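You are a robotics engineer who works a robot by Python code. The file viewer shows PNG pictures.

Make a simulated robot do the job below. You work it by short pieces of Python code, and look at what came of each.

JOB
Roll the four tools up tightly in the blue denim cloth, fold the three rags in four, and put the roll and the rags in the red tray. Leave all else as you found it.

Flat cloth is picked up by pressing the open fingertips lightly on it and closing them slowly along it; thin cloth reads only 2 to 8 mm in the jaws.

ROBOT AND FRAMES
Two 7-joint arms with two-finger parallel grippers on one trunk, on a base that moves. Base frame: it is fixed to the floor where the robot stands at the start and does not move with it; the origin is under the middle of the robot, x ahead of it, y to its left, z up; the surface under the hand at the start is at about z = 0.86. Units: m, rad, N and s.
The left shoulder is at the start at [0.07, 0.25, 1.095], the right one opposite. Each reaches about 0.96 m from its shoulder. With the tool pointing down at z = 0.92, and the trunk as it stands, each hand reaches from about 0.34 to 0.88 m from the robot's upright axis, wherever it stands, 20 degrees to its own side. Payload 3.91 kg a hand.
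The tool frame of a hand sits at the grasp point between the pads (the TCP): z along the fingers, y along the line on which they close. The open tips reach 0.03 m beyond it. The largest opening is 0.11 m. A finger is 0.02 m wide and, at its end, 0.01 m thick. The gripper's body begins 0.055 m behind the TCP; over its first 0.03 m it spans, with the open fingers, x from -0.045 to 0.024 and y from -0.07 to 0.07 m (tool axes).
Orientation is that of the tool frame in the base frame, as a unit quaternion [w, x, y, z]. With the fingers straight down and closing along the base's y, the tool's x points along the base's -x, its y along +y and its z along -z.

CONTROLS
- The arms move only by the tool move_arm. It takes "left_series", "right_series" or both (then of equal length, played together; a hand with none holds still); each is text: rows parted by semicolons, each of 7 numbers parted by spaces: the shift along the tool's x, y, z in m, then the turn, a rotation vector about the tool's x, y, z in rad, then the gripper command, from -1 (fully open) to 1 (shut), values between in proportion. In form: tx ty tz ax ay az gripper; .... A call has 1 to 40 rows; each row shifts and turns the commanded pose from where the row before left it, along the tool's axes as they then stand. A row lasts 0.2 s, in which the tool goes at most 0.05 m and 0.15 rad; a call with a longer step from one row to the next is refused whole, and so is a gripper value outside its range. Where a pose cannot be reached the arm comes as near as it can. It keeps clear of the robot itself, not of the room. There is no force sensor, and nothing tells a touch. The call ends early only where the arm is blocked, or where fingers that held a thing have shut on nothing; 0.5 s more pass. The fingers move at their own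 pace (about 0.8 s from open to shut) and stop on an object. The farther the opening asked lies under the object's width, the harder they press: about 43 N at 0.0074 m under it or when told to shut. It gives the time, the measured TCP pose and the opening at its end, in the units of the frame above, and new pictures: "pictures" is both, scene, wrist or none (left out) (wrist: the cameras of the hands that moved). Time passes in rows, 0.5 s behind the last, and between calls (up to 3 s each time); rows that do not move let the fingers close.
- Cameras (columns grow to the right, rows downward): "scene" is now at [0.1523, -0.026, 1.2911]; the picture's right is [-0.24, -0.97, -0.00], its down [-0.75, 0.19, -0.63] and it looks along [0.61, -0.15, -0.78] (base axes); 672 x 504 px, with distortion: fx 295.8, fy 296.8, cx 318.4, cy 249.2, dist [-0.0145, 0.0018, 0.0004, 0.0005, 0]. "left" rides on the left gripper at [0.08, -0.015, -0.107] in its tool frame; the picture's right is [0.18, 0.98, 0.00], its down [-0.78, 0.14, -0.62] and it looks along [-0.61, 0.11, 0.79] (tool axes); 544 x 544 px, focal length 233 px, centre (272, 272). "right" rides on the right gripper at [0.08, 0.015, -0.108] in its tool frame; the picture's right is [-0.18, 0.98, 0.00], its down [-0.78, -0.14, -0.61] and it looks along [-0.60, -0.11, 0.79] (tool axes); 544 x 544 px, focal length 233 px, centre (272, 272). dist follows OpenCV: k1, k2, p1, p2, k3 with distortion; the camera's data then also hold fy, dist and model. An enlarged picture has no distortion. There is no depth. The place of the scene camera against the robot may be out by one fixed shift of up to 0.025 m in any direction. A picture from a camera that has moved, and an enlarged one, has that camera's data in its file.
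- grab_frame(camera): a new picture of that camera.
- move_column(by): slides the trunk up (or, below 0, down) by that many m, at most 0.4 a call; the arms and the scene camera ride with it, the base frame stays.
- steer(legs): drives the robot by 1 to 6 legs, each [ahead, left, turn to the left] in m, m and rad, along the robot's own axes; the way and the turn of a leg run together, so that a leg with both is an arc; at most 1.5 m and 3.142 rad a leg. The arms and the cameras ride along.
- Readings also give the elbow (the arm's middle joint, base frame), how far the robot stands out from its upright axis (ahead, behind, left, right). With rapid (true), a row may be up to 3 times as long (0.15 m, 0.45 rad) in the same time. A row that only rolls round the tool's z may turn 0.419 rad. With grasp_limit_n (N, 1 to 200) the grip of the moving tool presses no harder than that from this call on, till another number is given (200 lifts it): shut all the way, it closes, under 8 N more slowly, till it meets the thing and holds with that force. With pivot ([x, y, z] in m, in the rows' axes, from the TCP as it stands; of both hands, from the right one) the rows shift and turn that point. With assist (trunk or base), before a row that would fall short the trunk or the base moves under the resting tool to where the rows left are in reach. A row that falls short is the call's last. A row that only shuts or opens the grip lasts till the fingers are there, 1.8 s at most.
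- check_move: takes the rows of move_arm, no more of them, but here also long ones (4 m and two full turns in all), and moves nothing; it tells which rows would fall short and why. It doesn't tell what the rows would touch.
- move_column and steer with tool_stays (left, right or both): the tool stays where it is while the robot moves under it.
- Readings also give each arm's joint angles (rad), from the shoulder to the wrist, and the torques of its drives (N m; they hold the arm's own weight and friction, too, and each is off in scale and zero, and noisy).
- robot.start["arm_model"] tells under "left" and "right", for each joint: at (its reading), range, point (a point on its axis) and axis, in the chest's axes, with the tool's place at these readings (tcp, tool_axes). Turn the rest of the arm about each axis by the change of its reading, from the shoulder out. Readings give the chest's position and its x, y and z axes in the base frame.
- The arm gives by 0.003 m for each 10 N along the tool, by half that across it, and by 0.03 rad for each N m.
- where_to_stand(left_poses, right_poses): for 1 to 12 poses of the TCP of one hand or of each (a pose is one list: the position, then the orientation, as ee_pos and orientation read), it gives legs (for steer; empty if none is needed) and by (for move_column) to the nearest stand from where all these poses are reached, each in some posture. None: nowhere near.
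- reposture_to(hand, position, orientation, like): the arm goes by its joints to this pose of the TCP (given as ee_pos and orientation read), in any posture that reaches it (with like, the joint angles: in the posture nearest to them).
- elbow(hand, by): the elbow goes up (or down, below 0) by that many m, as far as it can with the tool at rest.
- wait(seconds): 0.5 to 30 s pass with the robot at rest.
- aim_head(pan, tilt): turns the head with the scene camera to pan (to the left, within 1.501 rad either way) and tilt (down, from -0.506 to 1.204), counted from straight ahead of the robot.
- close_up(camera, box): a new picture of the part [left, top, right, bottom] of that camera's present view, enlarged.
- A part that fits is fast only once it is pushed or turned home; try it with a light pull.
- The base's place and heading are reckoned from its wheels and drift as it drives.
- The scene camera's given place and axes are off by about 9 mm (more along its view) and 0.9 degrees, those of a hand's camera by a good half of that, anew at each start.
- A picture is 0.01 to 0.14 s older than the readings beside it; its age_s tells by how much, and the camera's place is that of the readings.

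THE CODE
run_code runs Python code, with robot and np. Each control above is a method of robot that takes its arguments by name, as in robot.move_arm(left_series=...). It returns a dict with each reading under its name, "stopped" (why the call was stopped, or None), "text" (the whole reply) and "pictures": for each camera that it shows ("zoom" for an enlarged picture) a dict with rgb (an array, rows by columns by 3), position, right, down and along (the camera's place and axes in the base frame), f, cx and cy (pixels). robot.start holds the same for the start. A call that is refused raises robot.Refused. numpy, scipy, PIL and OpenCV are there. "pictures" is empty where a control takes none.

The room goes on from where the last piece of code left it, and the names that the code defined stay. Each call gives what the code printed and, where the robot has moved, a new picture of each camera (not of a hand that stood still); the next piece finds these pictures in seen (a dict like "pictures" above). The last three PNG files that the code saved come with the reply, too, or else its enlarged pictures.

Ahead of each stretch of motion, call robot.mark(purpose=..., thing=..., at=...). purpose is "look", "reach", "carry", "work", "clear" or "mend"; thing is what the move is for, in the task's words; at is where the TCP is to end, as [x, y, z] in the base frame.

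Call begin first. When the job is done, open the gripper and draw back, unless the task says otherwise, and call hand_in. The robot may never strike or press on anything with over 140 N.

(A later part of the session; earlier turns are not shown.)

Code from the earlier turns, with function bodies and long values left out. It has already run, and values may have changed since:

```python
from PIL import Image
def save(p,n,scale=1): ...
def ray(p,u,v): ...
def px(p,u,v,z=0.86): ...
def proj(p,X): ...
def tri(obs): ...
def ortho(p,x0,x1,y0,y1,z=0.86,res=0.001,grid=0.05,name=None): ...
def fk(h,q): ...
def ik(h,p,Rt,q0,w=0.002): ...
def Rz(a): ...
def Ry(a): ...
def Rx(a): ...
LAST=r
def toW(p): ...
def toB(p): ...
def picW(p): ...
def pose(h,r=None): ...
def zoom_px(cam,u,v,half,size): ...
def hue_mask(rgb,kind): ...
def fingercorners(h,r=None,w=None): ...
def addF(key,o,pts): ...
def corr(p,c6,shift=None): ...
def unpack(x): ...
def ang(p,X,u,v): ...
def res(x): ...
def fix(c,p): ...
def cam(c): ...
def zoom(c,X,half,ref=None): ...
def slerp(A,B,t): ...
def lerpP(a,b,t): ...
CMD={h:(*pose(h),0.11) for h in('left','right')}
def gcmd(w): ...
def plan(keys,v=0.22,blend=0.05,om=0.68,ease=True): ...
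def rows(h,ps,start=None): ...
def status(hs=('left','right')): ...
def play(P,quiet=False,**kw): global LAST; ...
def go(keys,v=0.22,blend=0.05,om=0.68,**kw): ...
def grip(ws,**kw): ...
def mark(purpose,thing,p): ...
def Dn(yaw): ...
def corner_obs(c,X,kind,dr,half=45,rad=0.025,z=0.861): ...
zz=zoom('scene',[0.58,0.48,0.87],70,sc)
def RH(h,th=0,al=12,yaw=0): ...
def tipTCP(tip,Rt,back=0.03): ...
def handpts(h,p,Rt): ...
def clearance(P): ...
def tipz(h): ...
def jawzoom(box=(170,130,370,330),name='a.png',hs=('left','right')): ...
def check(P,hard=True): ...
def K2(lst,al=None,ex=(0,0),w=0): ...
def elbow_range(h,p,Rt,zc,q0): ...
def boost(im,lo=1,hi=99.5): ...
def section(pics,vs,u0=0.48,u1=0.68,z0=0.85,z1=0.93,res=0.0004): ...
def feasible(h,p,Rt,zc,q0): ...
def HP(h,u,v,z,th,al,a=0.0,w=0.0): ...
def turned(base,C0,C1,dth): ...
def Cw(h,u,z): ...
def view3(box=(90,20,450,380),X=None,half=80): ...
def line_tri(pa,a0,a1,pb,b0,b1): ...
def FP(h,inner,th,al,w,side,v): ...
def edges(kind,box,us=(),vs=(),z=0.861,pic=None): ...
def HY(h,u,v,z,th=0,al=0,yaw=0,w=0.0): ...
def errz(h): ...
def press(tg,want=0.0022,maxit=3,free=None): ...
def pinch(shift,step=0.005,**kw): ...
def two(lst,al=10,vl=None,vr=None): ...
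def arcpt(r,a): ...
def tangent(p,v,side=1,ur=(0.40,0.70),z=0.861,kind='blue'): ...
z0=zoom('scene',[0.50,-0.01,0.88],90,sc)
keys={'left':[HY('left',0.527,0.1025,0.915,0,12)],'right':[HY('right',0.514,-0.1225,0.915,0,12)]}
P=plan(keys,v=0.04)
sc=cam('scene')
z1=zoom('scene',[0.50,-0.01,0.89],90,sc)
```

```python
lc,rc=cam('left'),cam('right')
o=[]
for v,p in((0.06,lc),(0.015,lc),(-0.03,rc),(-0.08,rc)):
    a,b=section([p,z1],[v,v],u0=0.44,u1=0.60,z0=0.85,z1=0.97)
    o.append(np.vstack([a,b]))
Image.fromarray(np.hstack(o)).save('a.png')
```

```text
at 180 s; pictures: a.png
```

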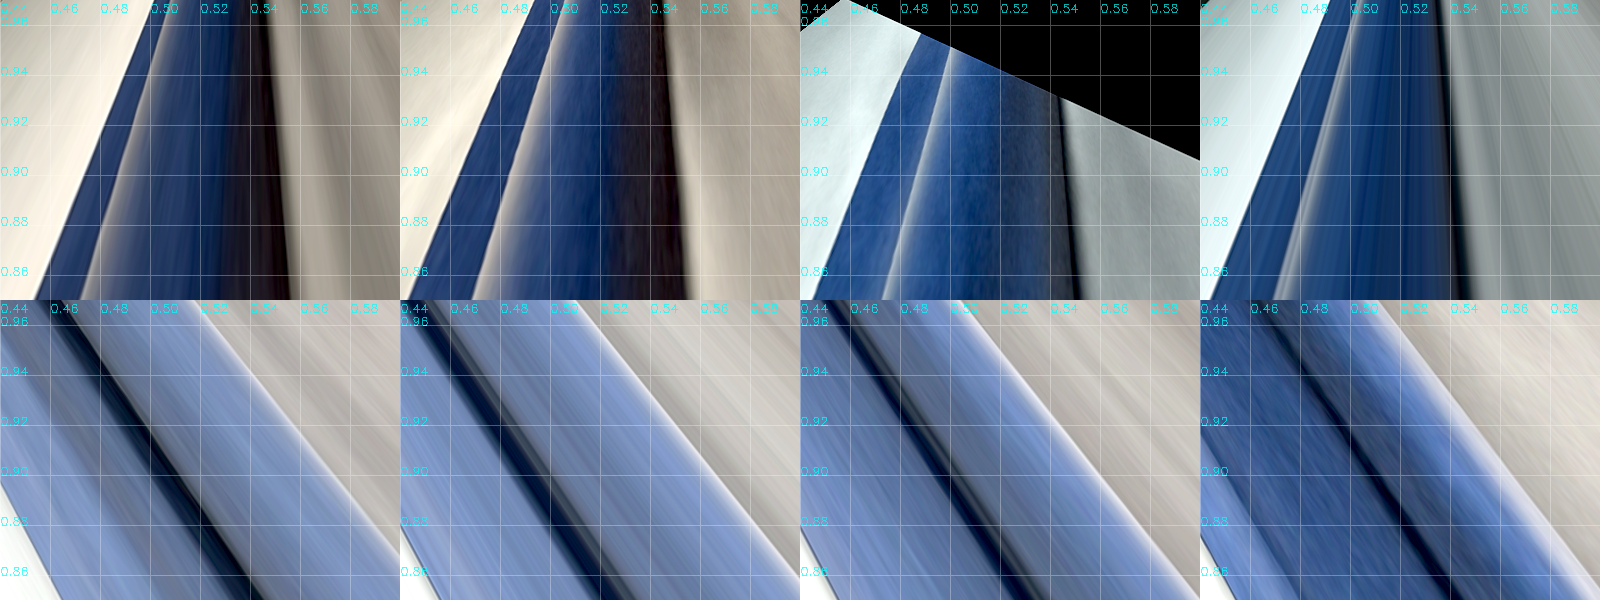

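```python
def roll2(u,vc,z,th,al=12,half=0.1125,du=0.013,w=0):
    return {'left':HY('left',u+du/2,vc+half,z,th,al,0,w),'right':HY('right',u-du/2,vc-half,z,th,al,0,w)}
def seq(lst): return {h:[e[h] for e in lst] for h in('left','right')}
VC=0.235
up_=[roll2(0.545,0.0,0.975,3),roll2(0.62,0.12,0.995,8),roll2(0.715,VC,0.985,10)]
dn_=[roll2(0.697,VC,0.955,10),roll2(0.658,VC,0.917,0),roll2(0.63,VC,0.892,-15,9,0.112),roll2(0.615,VC,0.877,-25,5,0.111)]
P=plan(seq(up_+dn_),v=0.1,blend=0.03);check(P)
P=plan(seq(up_),v=[0.08,0.14,0.14],blend=0.04)
mark('work','roll the last of the denim round the tools',dn_[-1]['left'][0])
play(P)
sc=cam('scene');z1=zoom('scene',[0.70,VC,0.94],90,sc)
Image.fromarray(boost(z1['rgb'],1,97)).resize((1008,759)).save('b.png')
```

```text
rows 16 t 183.8
left p [0.7151 0.3541 1.0173] err mm [-1.3  0.4 -1.1] rot [-0.01  -0.005  0.005] w 0.0315 q [ 1.87  0.84 -2.03  1.38 -1.21  1.12 -1.15] tq [23.4 -1.2  8.6 -5.  -0.5 -0.   0. ]
right p [0.7047 0.1172 1.0102] err mm [ 1.3  0.9 -2.2] rot [-0.011  0.003  0.009] w 0.0306 q [ 1.77 -0.   -1.92  1.1  -1.27  1.1  -0.55] tq [33.8  6.1  7.3 -4.1 -0.3 -0.2  0.5]
at 184 s; pictures: scene, right, left, b.png
```

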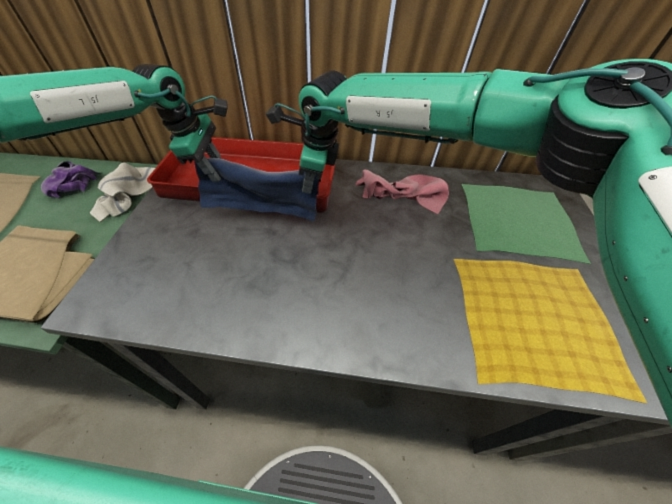

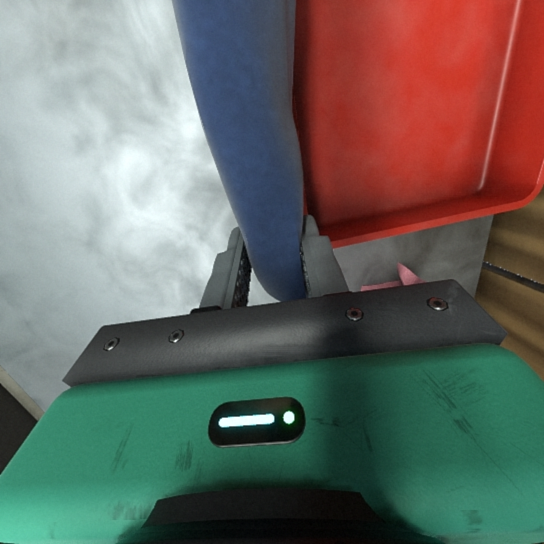

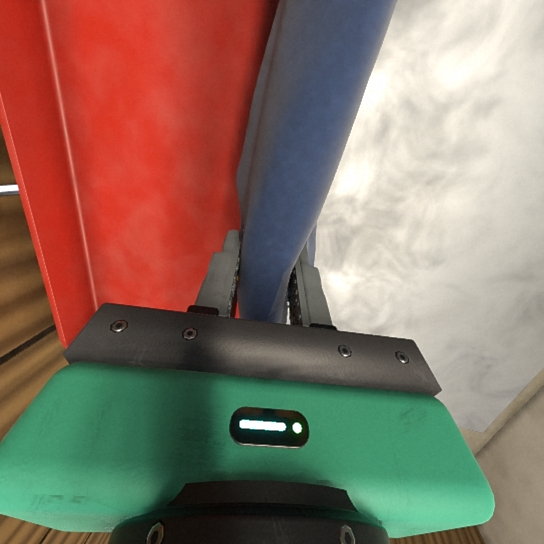

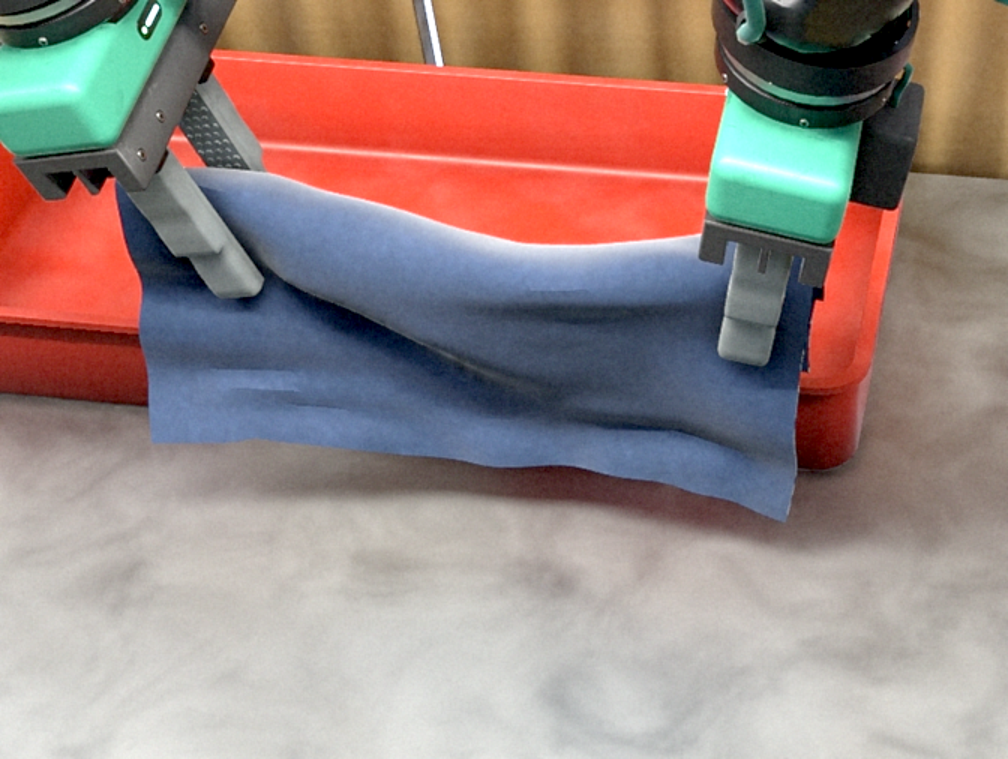

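```python
print(dn_)
print(CMD)
p=cam('scene'); save(p,'s.png',2)
```

```text
[{'left': (array([0.6984, 0.3537, 0.9884]), array([[-0.0361, -0.9848,  0.1699],
       [-0.9781,  0.    , -0.2079],
       [ 0.2048, -0.1736, -0.9633]]), 0), 'right': (array([0.6854, 0.1163, 0.9824]), array([[-0.0361,  0.9848,  0.1699],
       [ 0.9781,  0.    ,  0.2079],
       [ 0.2048,  0.1736, -0.9633]]), 0)}, {'left': (array([0.6645, 0.3537, 0.9508]), array([[-0.    , -1.    ,  0.    ],
       [-0.9781,  0.    , -0.2079],
       [ 0.2079, -0.    , -0.9781]]), 0), 'right': (array([0.6515, 0.1163, 0.9448]), array([[-0.    ,  1.    ,  0.    ],
       [ 0.9781,  0.    ,  0.2079],
       [ 0.2079,  0.    , -0.9781]]), 0)}, {'left': (array([0.6442, 0.3517, 0.9251]), array([[ 0.0405, -0.9659, -0.2556],
       [-0.9877,  0.    , -0.1564],
       [ 0.1511,  0.2588, -0.954 ]]), 0), 'right': (array([0.6312, 0.1183, 0.9191]), array([[ 0.0405,  0.9659, -0.2556],
       [ 0.9877,  0.    ,  0.1564],
       [ 0.1511, -0.2588, -0.954 ]]), 0)}, {'left': (array([0.6341, 0.3486, 0.9086]), array([[ 0.0368, -0.9063, -0.421 ],
       [-0.9962,  0.    , -0.0872],
       [ 0.079 ,  0.4226, -0.9029]]), 0), 'right': (array([0.6211, 0.1214, 0.9026]), array([[ 0.0368,  0.9063, -0.421 ],
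       [ 0.9962,  0.    ,  0.0872],
       [ 0.079 , -0.4226, -0.9029]]), 0)}]
{'left': (array([0.7164, 0.3537, 1.0184]), array([[-0.0361, -0.9848,  0.1699],
       [-0.9781,  0.    , -0.2079],
       [ 0.2048, -0.1736, -0.9633]]), np.float64(0.0)), 'right': (array([0.7034, 0.1163, 1.0124]), array([[-0.0361,  0.9848,  0.1699],
       [ 0.9781,  0.    ,  0.2079],
       [ 0.2048,  0.1736, -0.9633]]), np.float64(0.0))}
at 185 s; pictures: s.png
```

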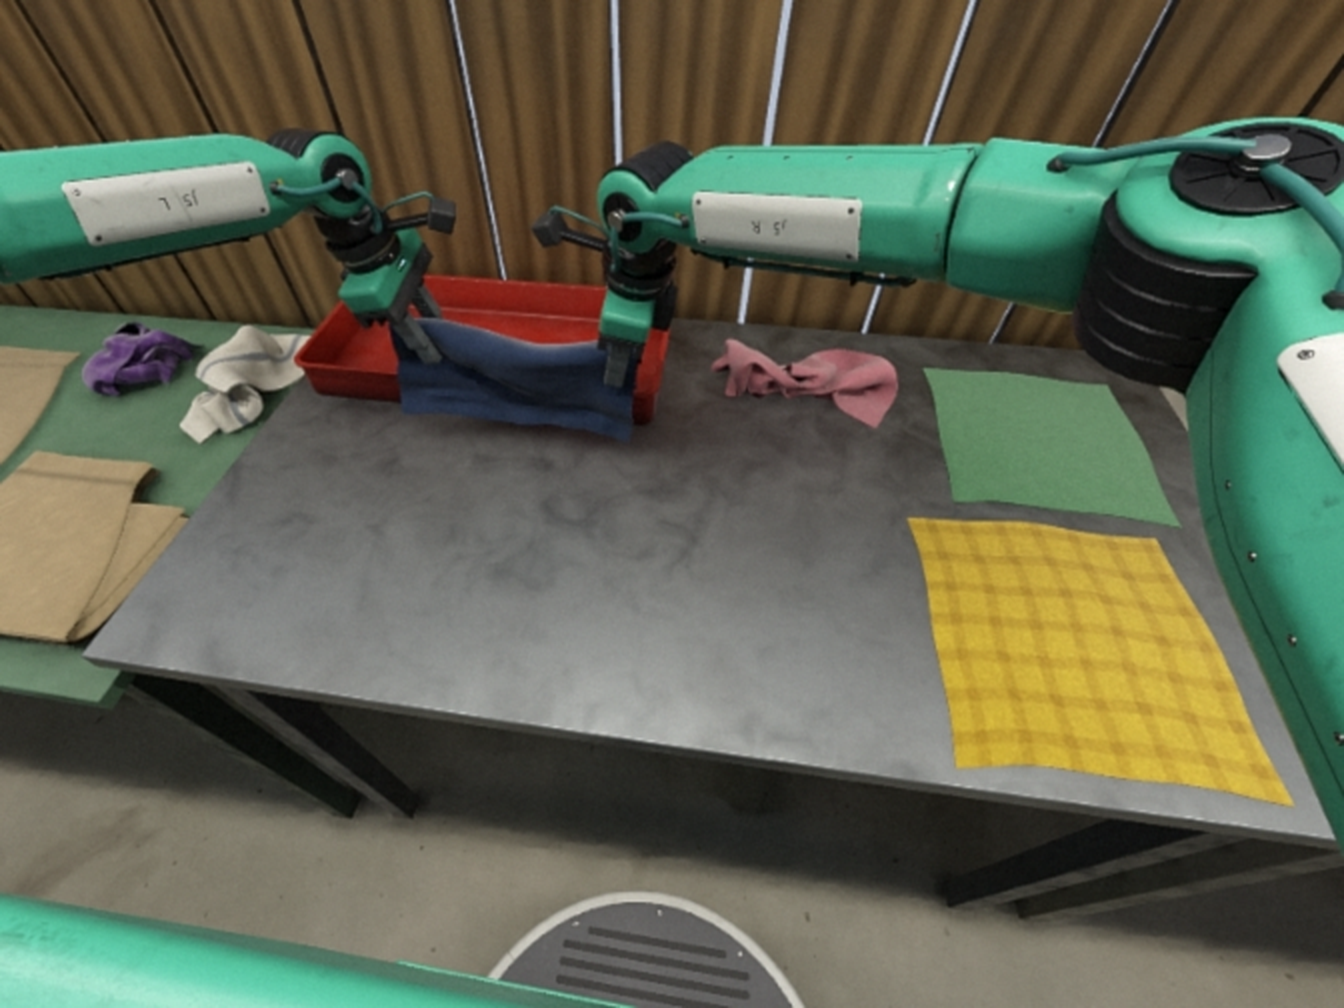

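```python
sc=cam('scene');save(zoom('scene',[0.70,0.235,0.96],100,sc),'b.png',1.3)
save(cam('left'),'l.png',1.6);save(cam('right'),'r.png',1.6)
```

```text
(p, x0, x1, y0, y1, z=0.86, res=0.001, grid=0.05, name=None)
at 185 s; pictures: b.png, l.png, r.png
```

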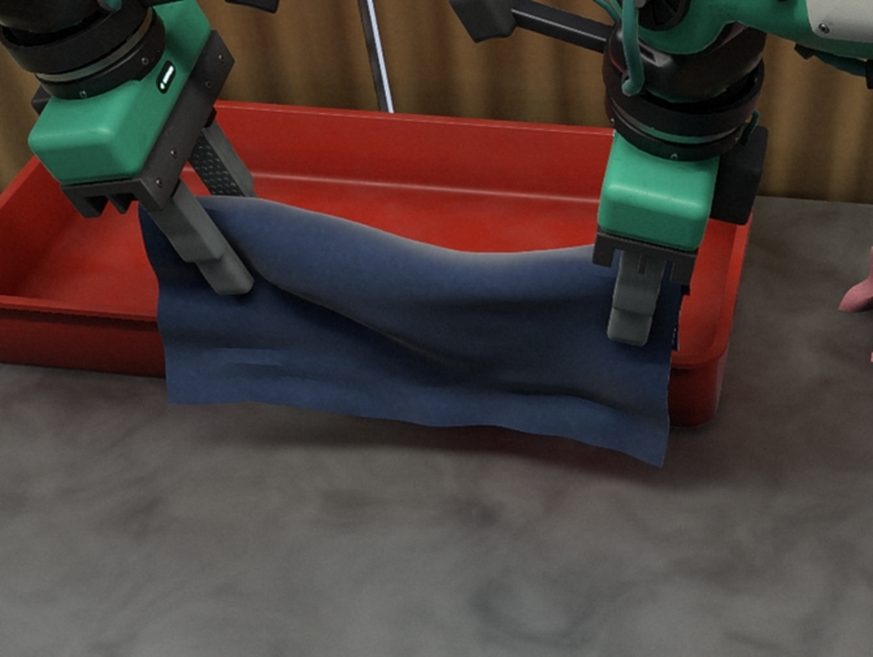

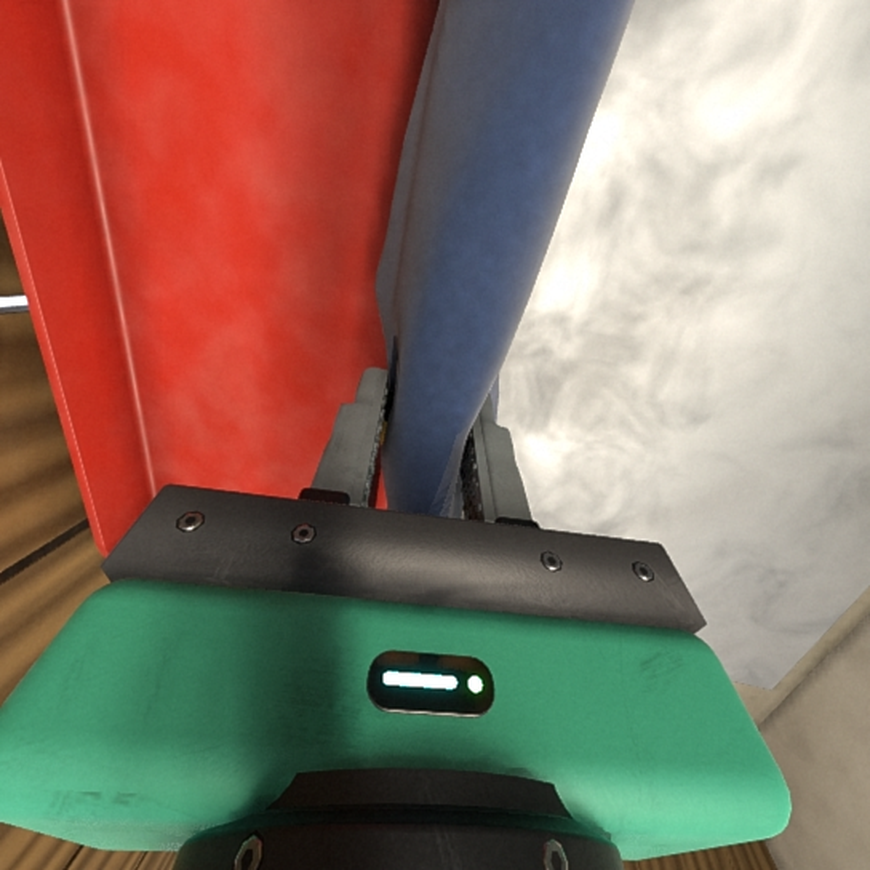

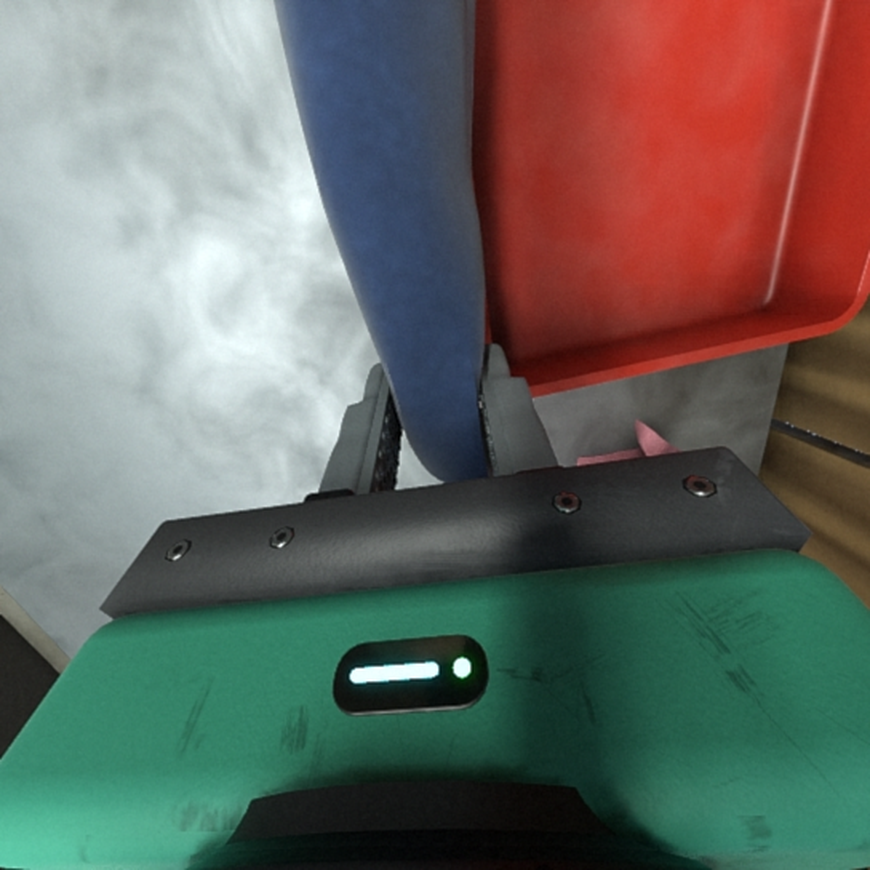

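```python
P=plan(seq(dn_),v=0.08,blend=0.03);check(P);print(clearance(P))
mark('work','blue denim cloth roll',dn_[-1]['left'][0])
play(P)
sc=cam('scene');save(zoom('scene',[0.62,0.235,0.89],110,sc),'b.png',1.3)
save(cam('left'),'l.png',1.6);save(cam('right'),'r.png',1.6)
```

```text
0.041
rows 10 t 187.5
left p [0.6341 0.3492 0.9118] err mm [-0.   0.5  3.2] rot [ 0.001 -0.007  0.006] w 0.0319 q [ 1.71  0.68 -2.14  1.22 -1.03  1.52 -1.16] tq [19.9 -2.1  5.9 -2.1  0.4  0.2 -0. ]
right p [0.6234 0.1208 0.9037] err mm [ 2.2 -0.6  1.1] rot [-0.001 -0.    -0.003] w 0.0304 q [ 1.52 -0.15 -1.9   0.78 -0.98  1.52 -0.7 ] tq [28.  -0.6  3.6 -0.6  0.3  0.2  0.2]
at 187 s; pictures: scene, right, left, b.png, l.png, r.png
```

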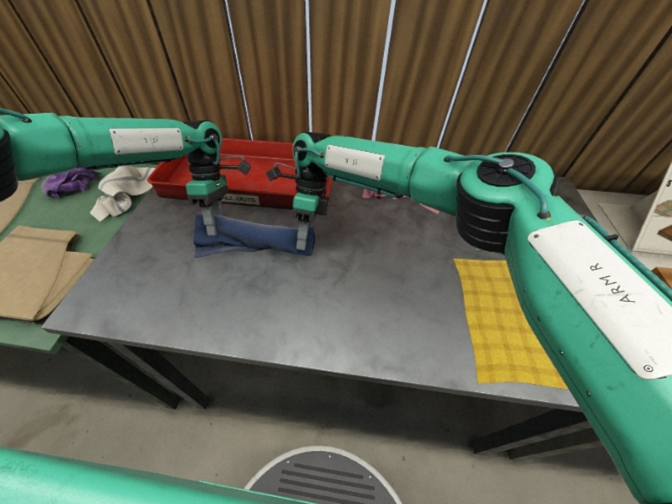

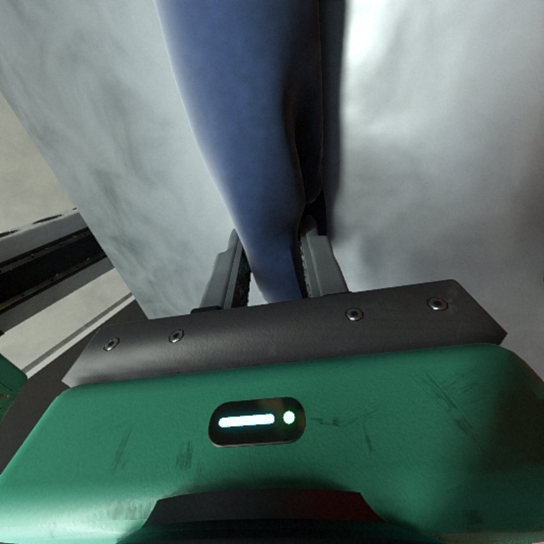

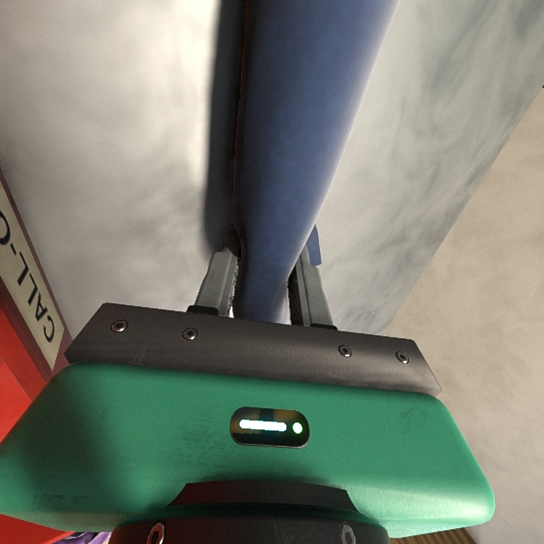

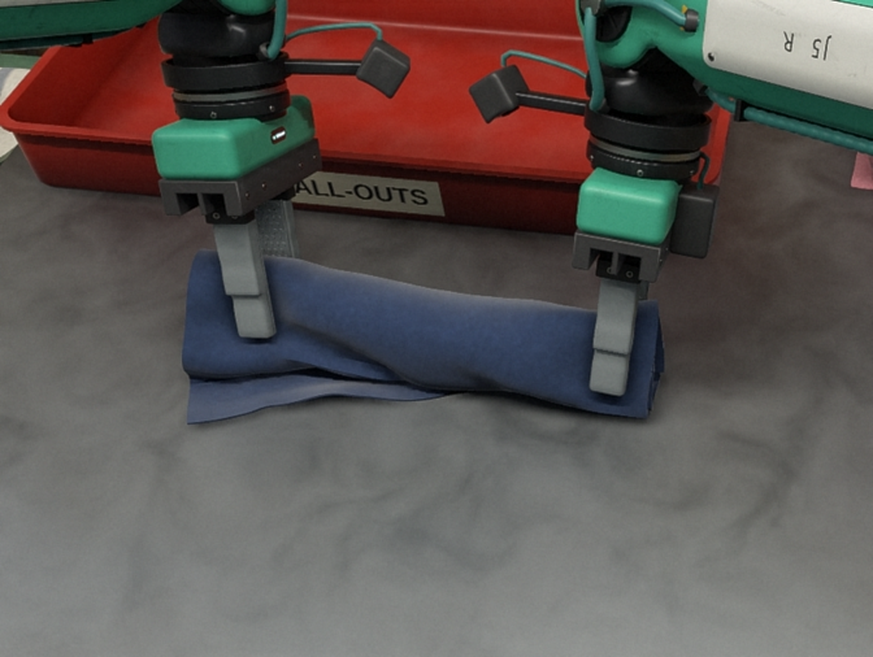

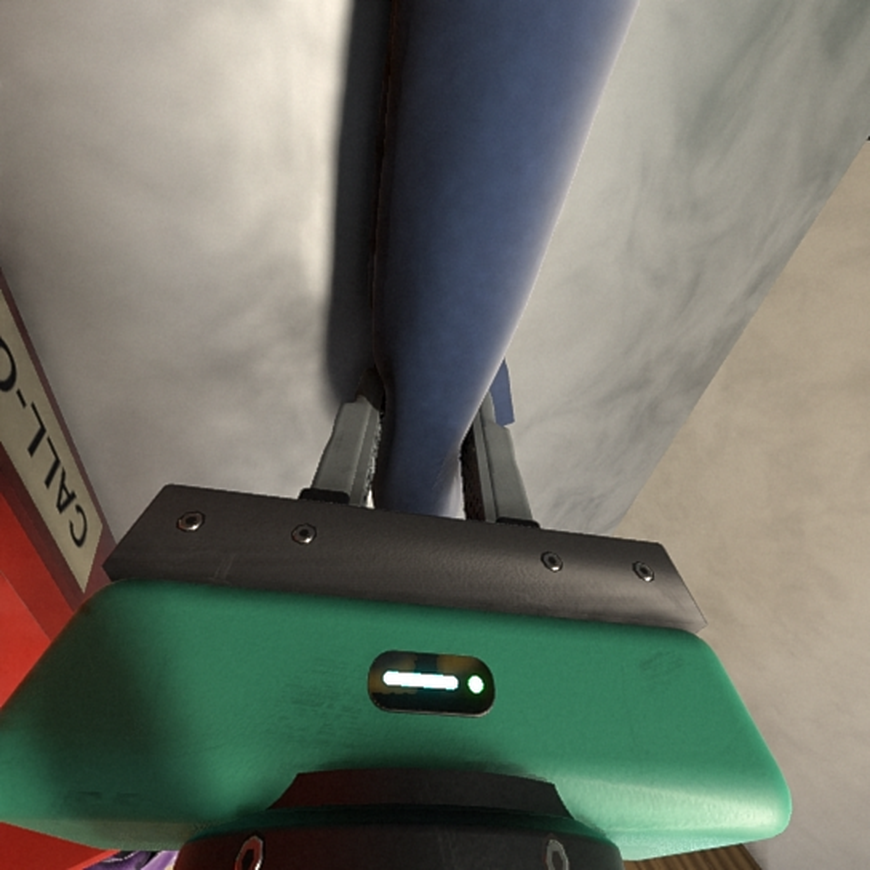

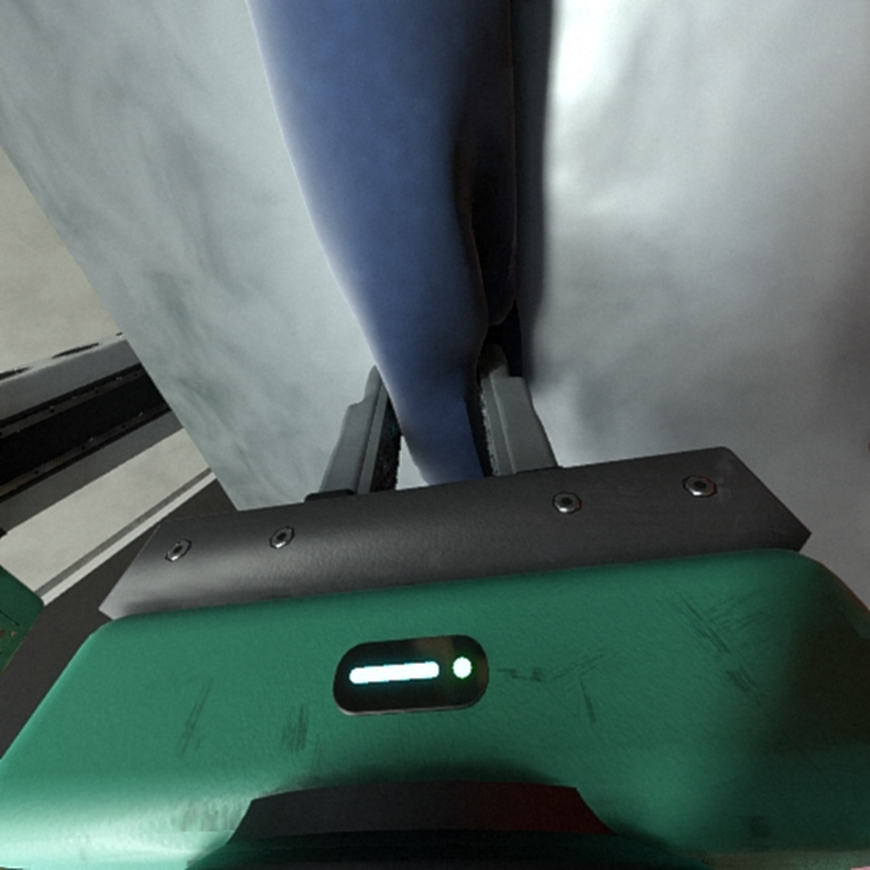

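```python
upl=[roll2(0.635,VC,.915,0,9,.112),roll2(0.69,VC,.972,32,12)]
P=plan(seq(upl),v=0.1,blend=0.03);check(P);print(clearance(P))
mark('mend','blue denim cloth roll',upl[-1]['left'][0])
play(P)
sc=cam('scene');zz=zoom('scene',[0.67,0.235,0.93],100,sc);save(zz,'b.png',1.3)
save(cam('left'),'l.png',1.2);save(cam('right'),'r.png',1.2)
```

```text
0.044
STOPPED stopped in row 7 (left hand): the held thing left the tool; the commanded pose is now the measured one
left p [0.6608 0.3534 0.9741] err mm [-20.1  -0.3 -27.3] rot [0.019 0.28  0.008] w 0.0 q [ 1.89  0.98 -2.12  1.66 -1.42  0.94 -0.98] tq [19.6 -3.6  9.6 -3.5 -0.3 -0.5  0.2]
right p [0.6509 0.1167 0.966 ] err mm [-17.1   0.5 -29.4] rot [-0.032  0.283 -0.016] w 0.0302 q [ 1.83  0.01 -2.06  1.38 -1.44  0.91 -0.24] tq [29.7  3.9  7.9 -3.6  0.  -0.2  0.1]
Traceback (most recent call last):
  File "code75", line 5, in <module>
    play(P)
    ~~~~^^^
  File "code11", line 51, in play
    raise RuntimeError('stopped: '+r['text'][:400])
RuntimeError: stopped: time_s: 189.2
left_ee_pos: [0.6216, 0.0212, 0.9741]
left_orientation: [-0.044, 0.739, -0.653, 0.161]
left_width: 0.0
left_joint angles: [1.888, 0.976, -2.115, 1.66, -1.421, 0.944, -0.983]
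left_joint torques: [19.57, -3.65, 9.6, -3.49, -0.31, -0.49, 0.22]
left_elbow: [0.2328, 0.1871, 1.2599]
right_ee_pos: [0.6471, -0.2143, 0.966]
right_orientation: [0.024, 0.635, 0.755, 0.16]
right_width: 0.0302
ri
at 189 s; pictures: scene, right, left
```

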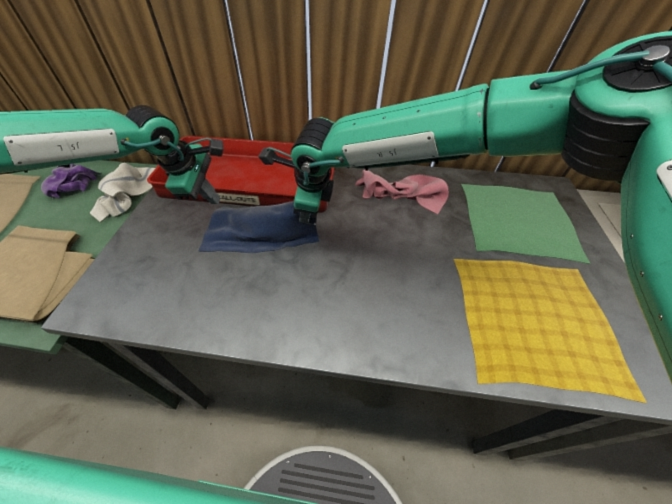

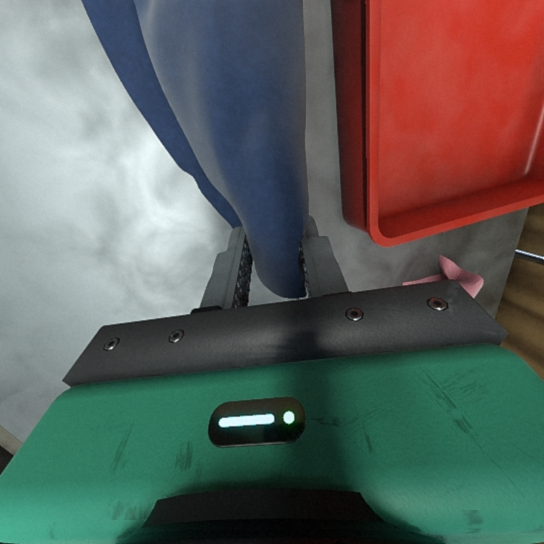

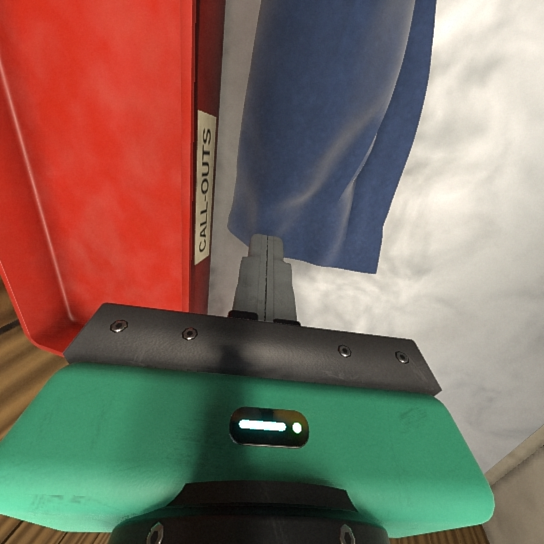

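```python
sc=cam('scene');zz=zoom('scene',[0.65,0.235,0.89],90,sc);save(zz,'b.png',1.5)
L=cam('left');Rr=cam('right')
save(L,'l.png',1.8);save(Rr,'r.png',1.8)
print(tipz('left'),tipz('right'))
```

```text
[0.6689 0.3478 0.9458] [0.6589 0.1219 0.9376]
at 190 s; pictures: b.png, l.png, r.png
```

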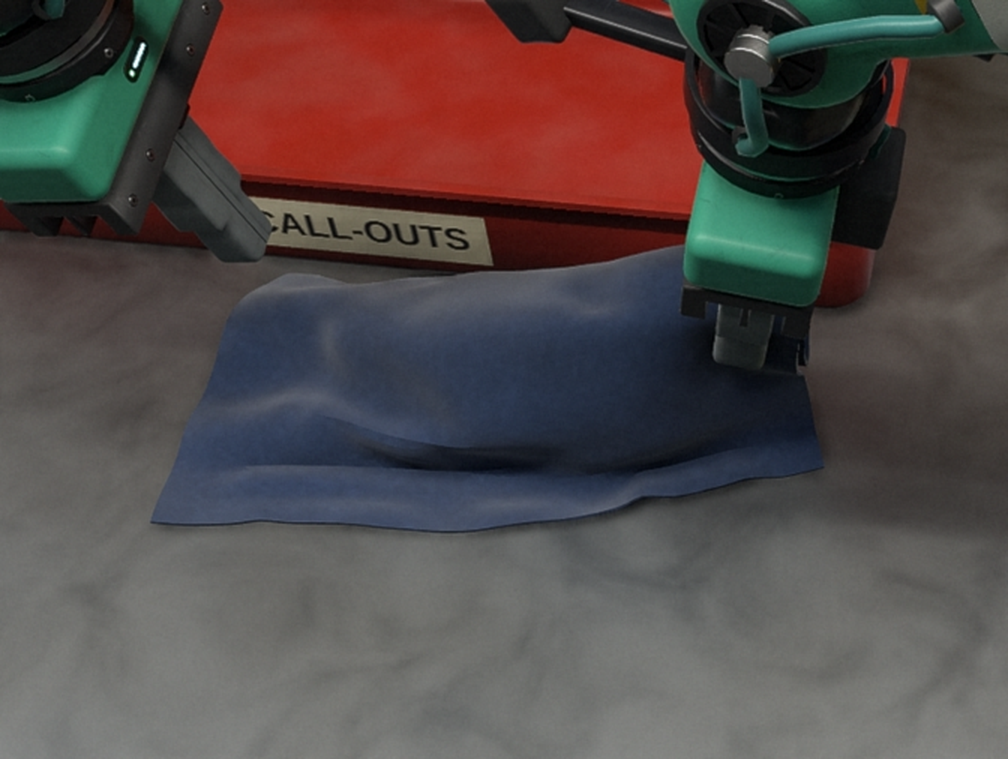

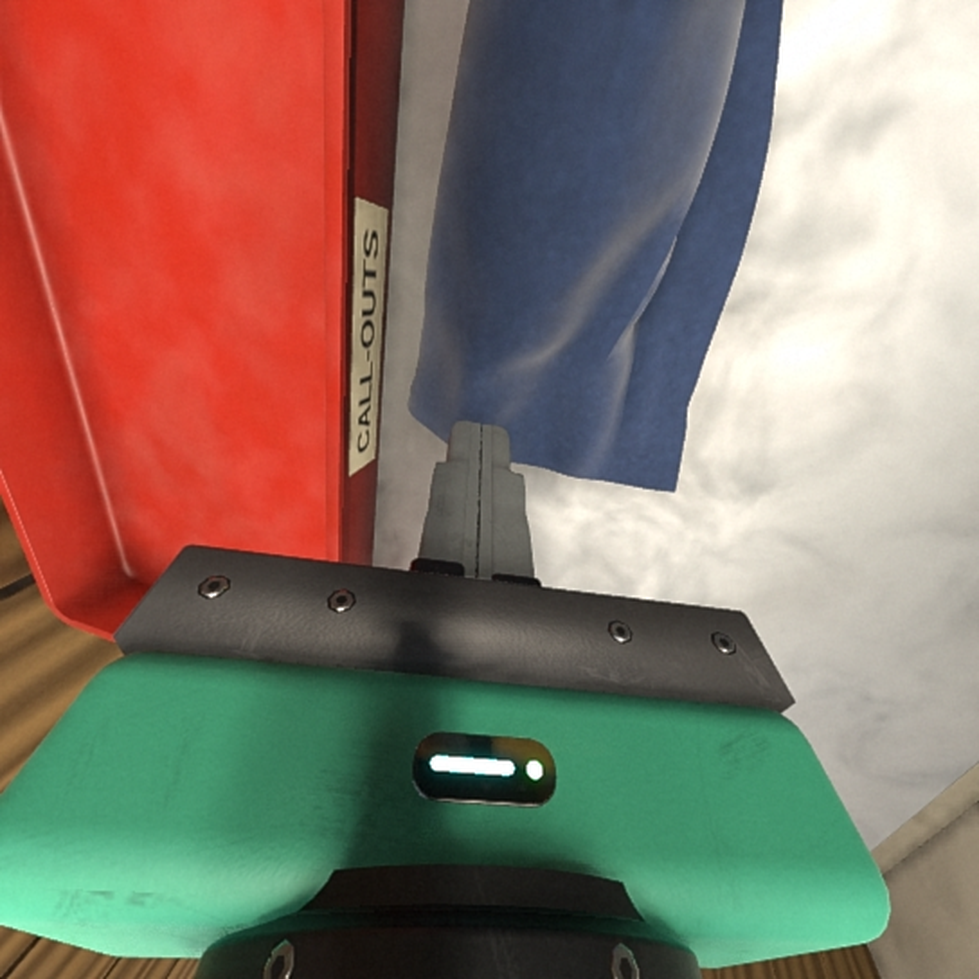

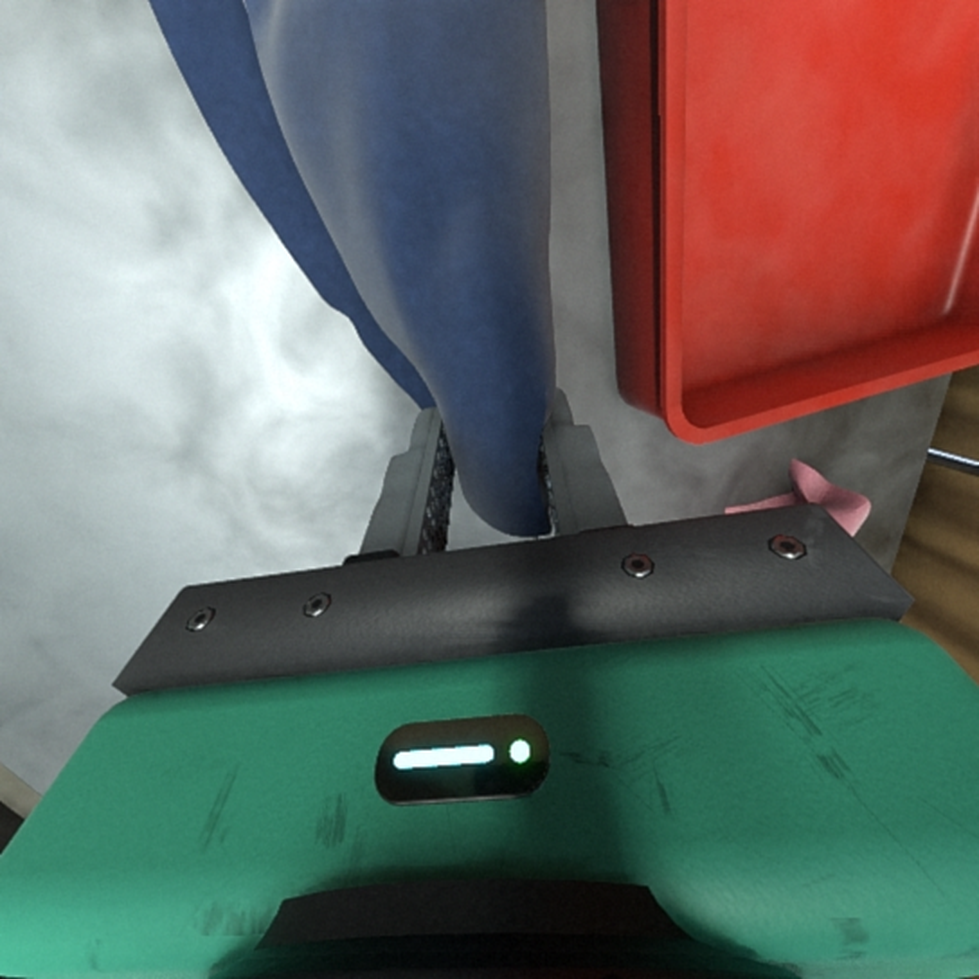

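```python
import os,glob
print(sorted([(round(os.path.getmtime(f)),f) for f in glob.glob('*.png')]))
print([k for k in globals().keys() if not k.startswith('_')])
print(robot.start['pictures'].keys())
a=ortho(sc,0.5,0.8,0.05,0.42,z=0.875,res=0.0005,grid=0.02,name='a.png')
a=ortho(L,0.5,0.8,0.05,0.42,z=0.875,res=0.0005,grid=0.02,name='b.png')
save(robot.start['pictures']['scene'],'s.png',2)
for h in('left','right'):
    print(h,[ (np.round(j['range'],2)) for j in robot.start['arm_model'][h]['joints']] if 'joints' in robot.start['arm_model'][h] else robot.start['arm_model'][h])
```

```text
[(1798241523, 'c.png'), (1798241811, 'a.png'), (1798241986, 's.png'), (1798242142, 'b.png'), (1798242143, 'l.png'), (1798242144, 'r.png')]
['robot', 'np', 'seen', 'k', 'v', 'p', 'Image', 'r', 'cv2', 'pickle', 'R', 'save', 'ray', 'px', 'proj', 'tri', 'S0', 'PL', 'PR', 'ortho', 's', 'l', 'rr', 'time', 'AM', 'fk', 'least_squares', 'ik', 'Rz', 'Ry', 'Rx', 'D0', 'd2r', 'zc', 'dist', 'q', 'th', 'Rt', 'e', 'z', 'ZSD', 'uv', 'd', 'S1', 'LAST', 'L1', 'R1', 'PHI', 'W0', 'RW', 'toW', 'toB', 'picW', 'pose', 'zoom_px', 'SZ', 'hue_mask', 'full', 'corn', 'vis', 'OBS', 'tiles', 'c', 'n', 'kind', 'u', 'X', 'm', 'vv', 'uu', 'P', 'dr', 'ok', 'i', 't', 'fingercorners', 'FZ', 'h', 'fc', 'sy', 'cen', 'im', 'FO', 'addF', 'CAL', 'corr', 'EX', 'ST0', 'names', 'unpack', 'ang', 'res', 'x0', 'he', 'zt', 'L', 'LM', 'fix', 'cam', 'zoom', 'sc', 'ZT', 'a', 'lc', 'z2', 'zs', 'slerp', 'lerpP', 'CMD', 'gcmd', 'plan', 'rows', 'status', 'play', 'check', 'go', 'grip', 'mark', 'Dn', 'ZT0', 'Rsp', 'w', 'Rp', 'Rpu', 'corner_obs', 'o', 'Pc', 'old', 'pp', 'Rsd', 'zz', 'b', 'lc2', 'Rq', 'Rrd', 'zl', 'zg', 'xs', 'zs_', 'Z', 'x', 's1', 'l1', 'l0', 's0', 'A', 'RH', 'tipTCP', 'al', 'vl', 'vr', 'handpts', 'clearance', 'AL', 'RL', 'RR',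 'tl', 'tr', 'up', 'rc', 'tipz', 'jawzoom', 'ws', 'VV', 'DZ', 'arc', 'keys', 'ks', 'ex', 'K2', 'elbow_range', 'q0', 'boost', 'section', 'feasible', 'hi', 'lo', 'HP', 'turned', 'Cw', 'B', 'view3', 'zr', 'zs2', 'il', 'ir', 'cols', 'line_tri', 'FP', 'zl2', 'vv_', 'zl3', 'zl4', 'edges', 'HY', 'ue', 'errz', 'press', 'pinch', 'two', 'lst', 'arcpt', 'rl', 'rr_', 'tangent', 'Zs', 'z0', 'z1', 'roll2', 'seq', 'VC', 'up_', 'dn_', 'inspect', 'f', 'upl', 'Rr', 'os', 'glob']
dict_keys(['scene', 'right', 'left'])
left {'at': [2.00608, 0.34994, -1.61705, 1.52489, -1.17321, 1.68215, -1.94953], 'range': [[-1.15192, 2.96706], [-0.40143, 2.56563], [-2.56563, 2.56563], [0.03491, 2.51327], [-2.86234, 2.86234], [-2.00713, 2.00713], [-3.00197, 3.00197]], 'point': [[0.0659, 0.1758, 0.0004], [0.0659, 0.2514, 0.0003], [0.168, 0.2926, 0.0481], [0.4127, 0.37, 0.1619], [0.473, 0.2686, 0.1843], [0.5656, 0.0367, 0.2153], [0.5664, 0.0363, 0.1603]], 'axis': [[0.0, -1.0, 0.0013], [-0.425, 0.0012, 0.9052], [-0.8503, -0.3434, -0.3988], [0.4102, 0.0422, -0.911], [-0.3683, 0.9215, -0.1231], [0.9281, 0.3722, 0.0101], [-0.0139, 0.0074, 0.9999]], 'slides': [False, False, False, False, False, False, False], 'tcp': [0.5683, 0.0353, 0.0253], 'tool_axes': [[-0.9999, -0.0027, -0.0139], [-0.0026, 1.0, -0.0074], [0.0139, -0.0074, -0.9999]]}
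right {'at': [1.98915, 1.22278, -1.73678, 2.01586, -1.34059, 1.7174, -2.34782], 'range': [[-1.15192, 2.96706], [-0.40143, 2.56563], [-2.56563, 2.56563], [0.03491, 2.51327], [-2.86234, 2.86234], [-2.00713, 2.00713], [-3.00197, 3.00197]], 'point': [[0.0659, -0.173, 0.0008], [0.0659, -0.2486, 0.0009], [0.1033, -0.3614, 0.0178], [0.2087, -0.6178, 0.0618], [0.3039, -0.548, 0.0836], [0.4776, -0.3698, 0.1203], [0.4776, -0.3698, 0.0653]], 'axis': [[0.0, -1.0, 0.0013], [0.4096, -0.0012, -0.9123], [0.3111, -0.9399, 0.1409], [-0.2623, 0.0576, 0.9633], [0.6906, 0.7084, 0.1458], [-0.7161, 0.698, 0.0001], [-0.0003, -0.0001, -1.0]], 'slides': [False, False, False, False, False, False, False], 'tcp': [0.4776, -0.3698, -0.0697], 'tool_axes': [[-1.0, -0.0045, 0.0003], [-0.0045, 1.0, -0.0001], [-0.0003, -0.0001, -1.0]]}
at 190 s; pictures: a.png, b.png, s.png
```

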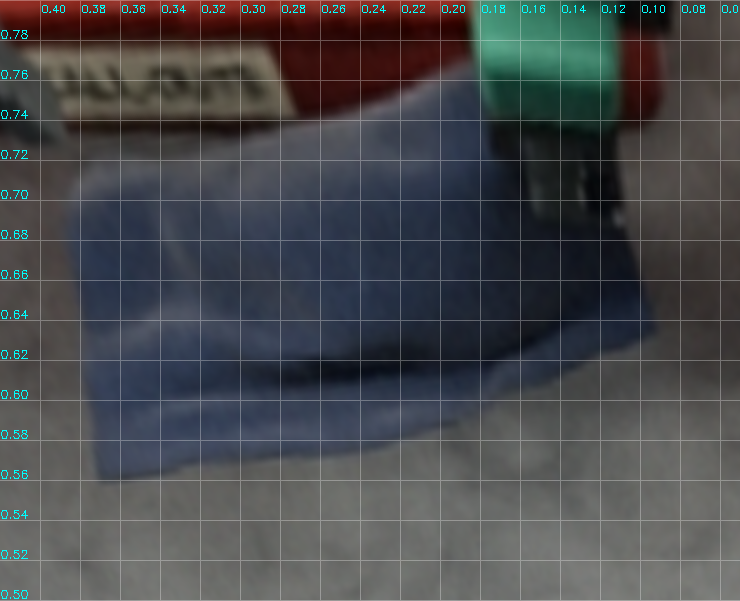

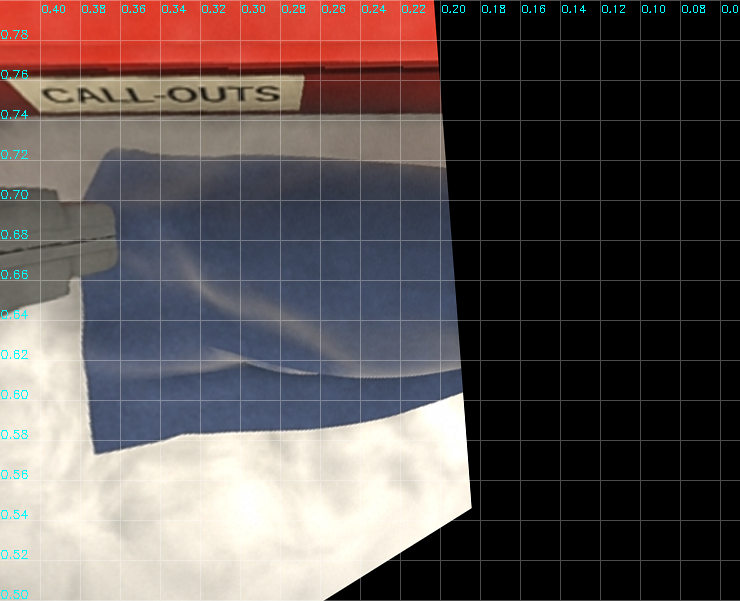

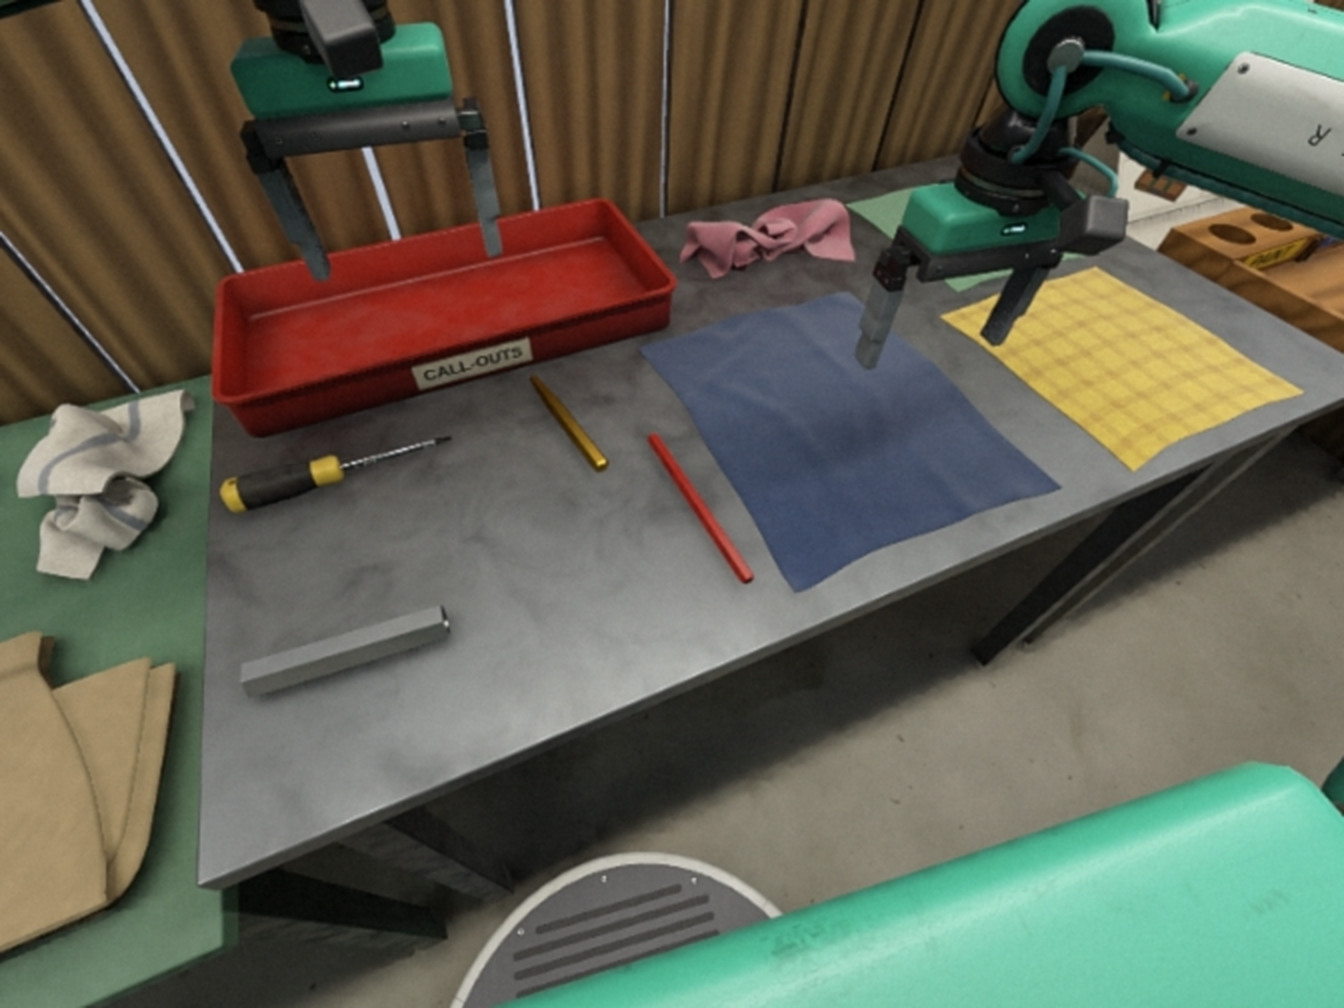

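```python
s0_=fix('scene',robot.start['pictures']['scene'])
def d_(a,b,z): 
    A=px(s0_,a[0]/2,a[1]/2,z);B=px(s0_,b[0]/2,b[1]/2,z);return round(float(np.linalg.norm(A-B)),3)
print('cloth',d_((640,352),(850,293),.861),d_((850,293),(1060,487),.861),d_((1060,487),(800,590),.861),d_((800,590),(640,352),.861))
print('sd',d_((222,497),(451,439),.872),'handle',d_((222,497),(341,467),.874),'spanner',d_((245,680),(446,618),.87),'rod',d_((653,436),(749,579),.864),'punch',d_((533,378),(603,467),.865))
Image.fromarray(robot.start['pictures']['left']['rgb']).resize((1088,1088),Image.LANCZOS).save('l.png')
print(LAST['text'])
```

```text
cloth 0.307 0.361 0.298 0.353
sd 0.219 handle 0.109 spanner 0.154 rod 0.19 punch 0.161
time_s: 189.2
left_ee_pos: [0.6216, 0.0212, 0.9741]
left_orientation: [-0.044, 0.739, -0.653, 0.161]
left_width: 0.0
left_joint angles: [1.888, 0.976, -2.115, 1.66, -1.421, 0.944, -0.983]
left_joint torques: [19.57, -3.65, 9.6, -3.49, -0.31, -0.49, 0.22]
left_elbow: [0.2328, 0.1871, 1.2599]
right_ee_pos: [0.6471, -0.2143, 0.966]
right_orientation: [0.024, 0.635, 0.755, 0.16]
right_width: 0.0302
right_joint angles: [1.833, 0.012, -2.065, 1.384, -1.443, 0.913, -0.237]
right_joint torques: [29.7, 3.89, 7.93, -3.56, 0.0, -0.15, 0.06]
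right_elbow: [0.5111, -0.5891, 1.29]
left joints allow a turn about the tool's z of: [1.92, -4.014]
right joints allow a turn about the tool's z of: [3.316, -2.618]
trunk travel left (down, up): [-0.631, 0.309]
robot x, y, heading: [0.0212, -0.427, 0.149]
stands out: [0.7, 0.29, 0.66, 0.32]
chest position: [0.0278, -0.4203, 1.1952]
chest axes: [[0.9888, 0.1493, -0.0051], [-0.1493, 0.9888, -0.0018], [0.0048, 0.0025, 1.0]]
head pan, tilt: [0.15, 0.848]
stopped in row 7 (left hand): the held thing left the tool; the commanded pose is now the measured one
at 190 s; pictures: l.png
```

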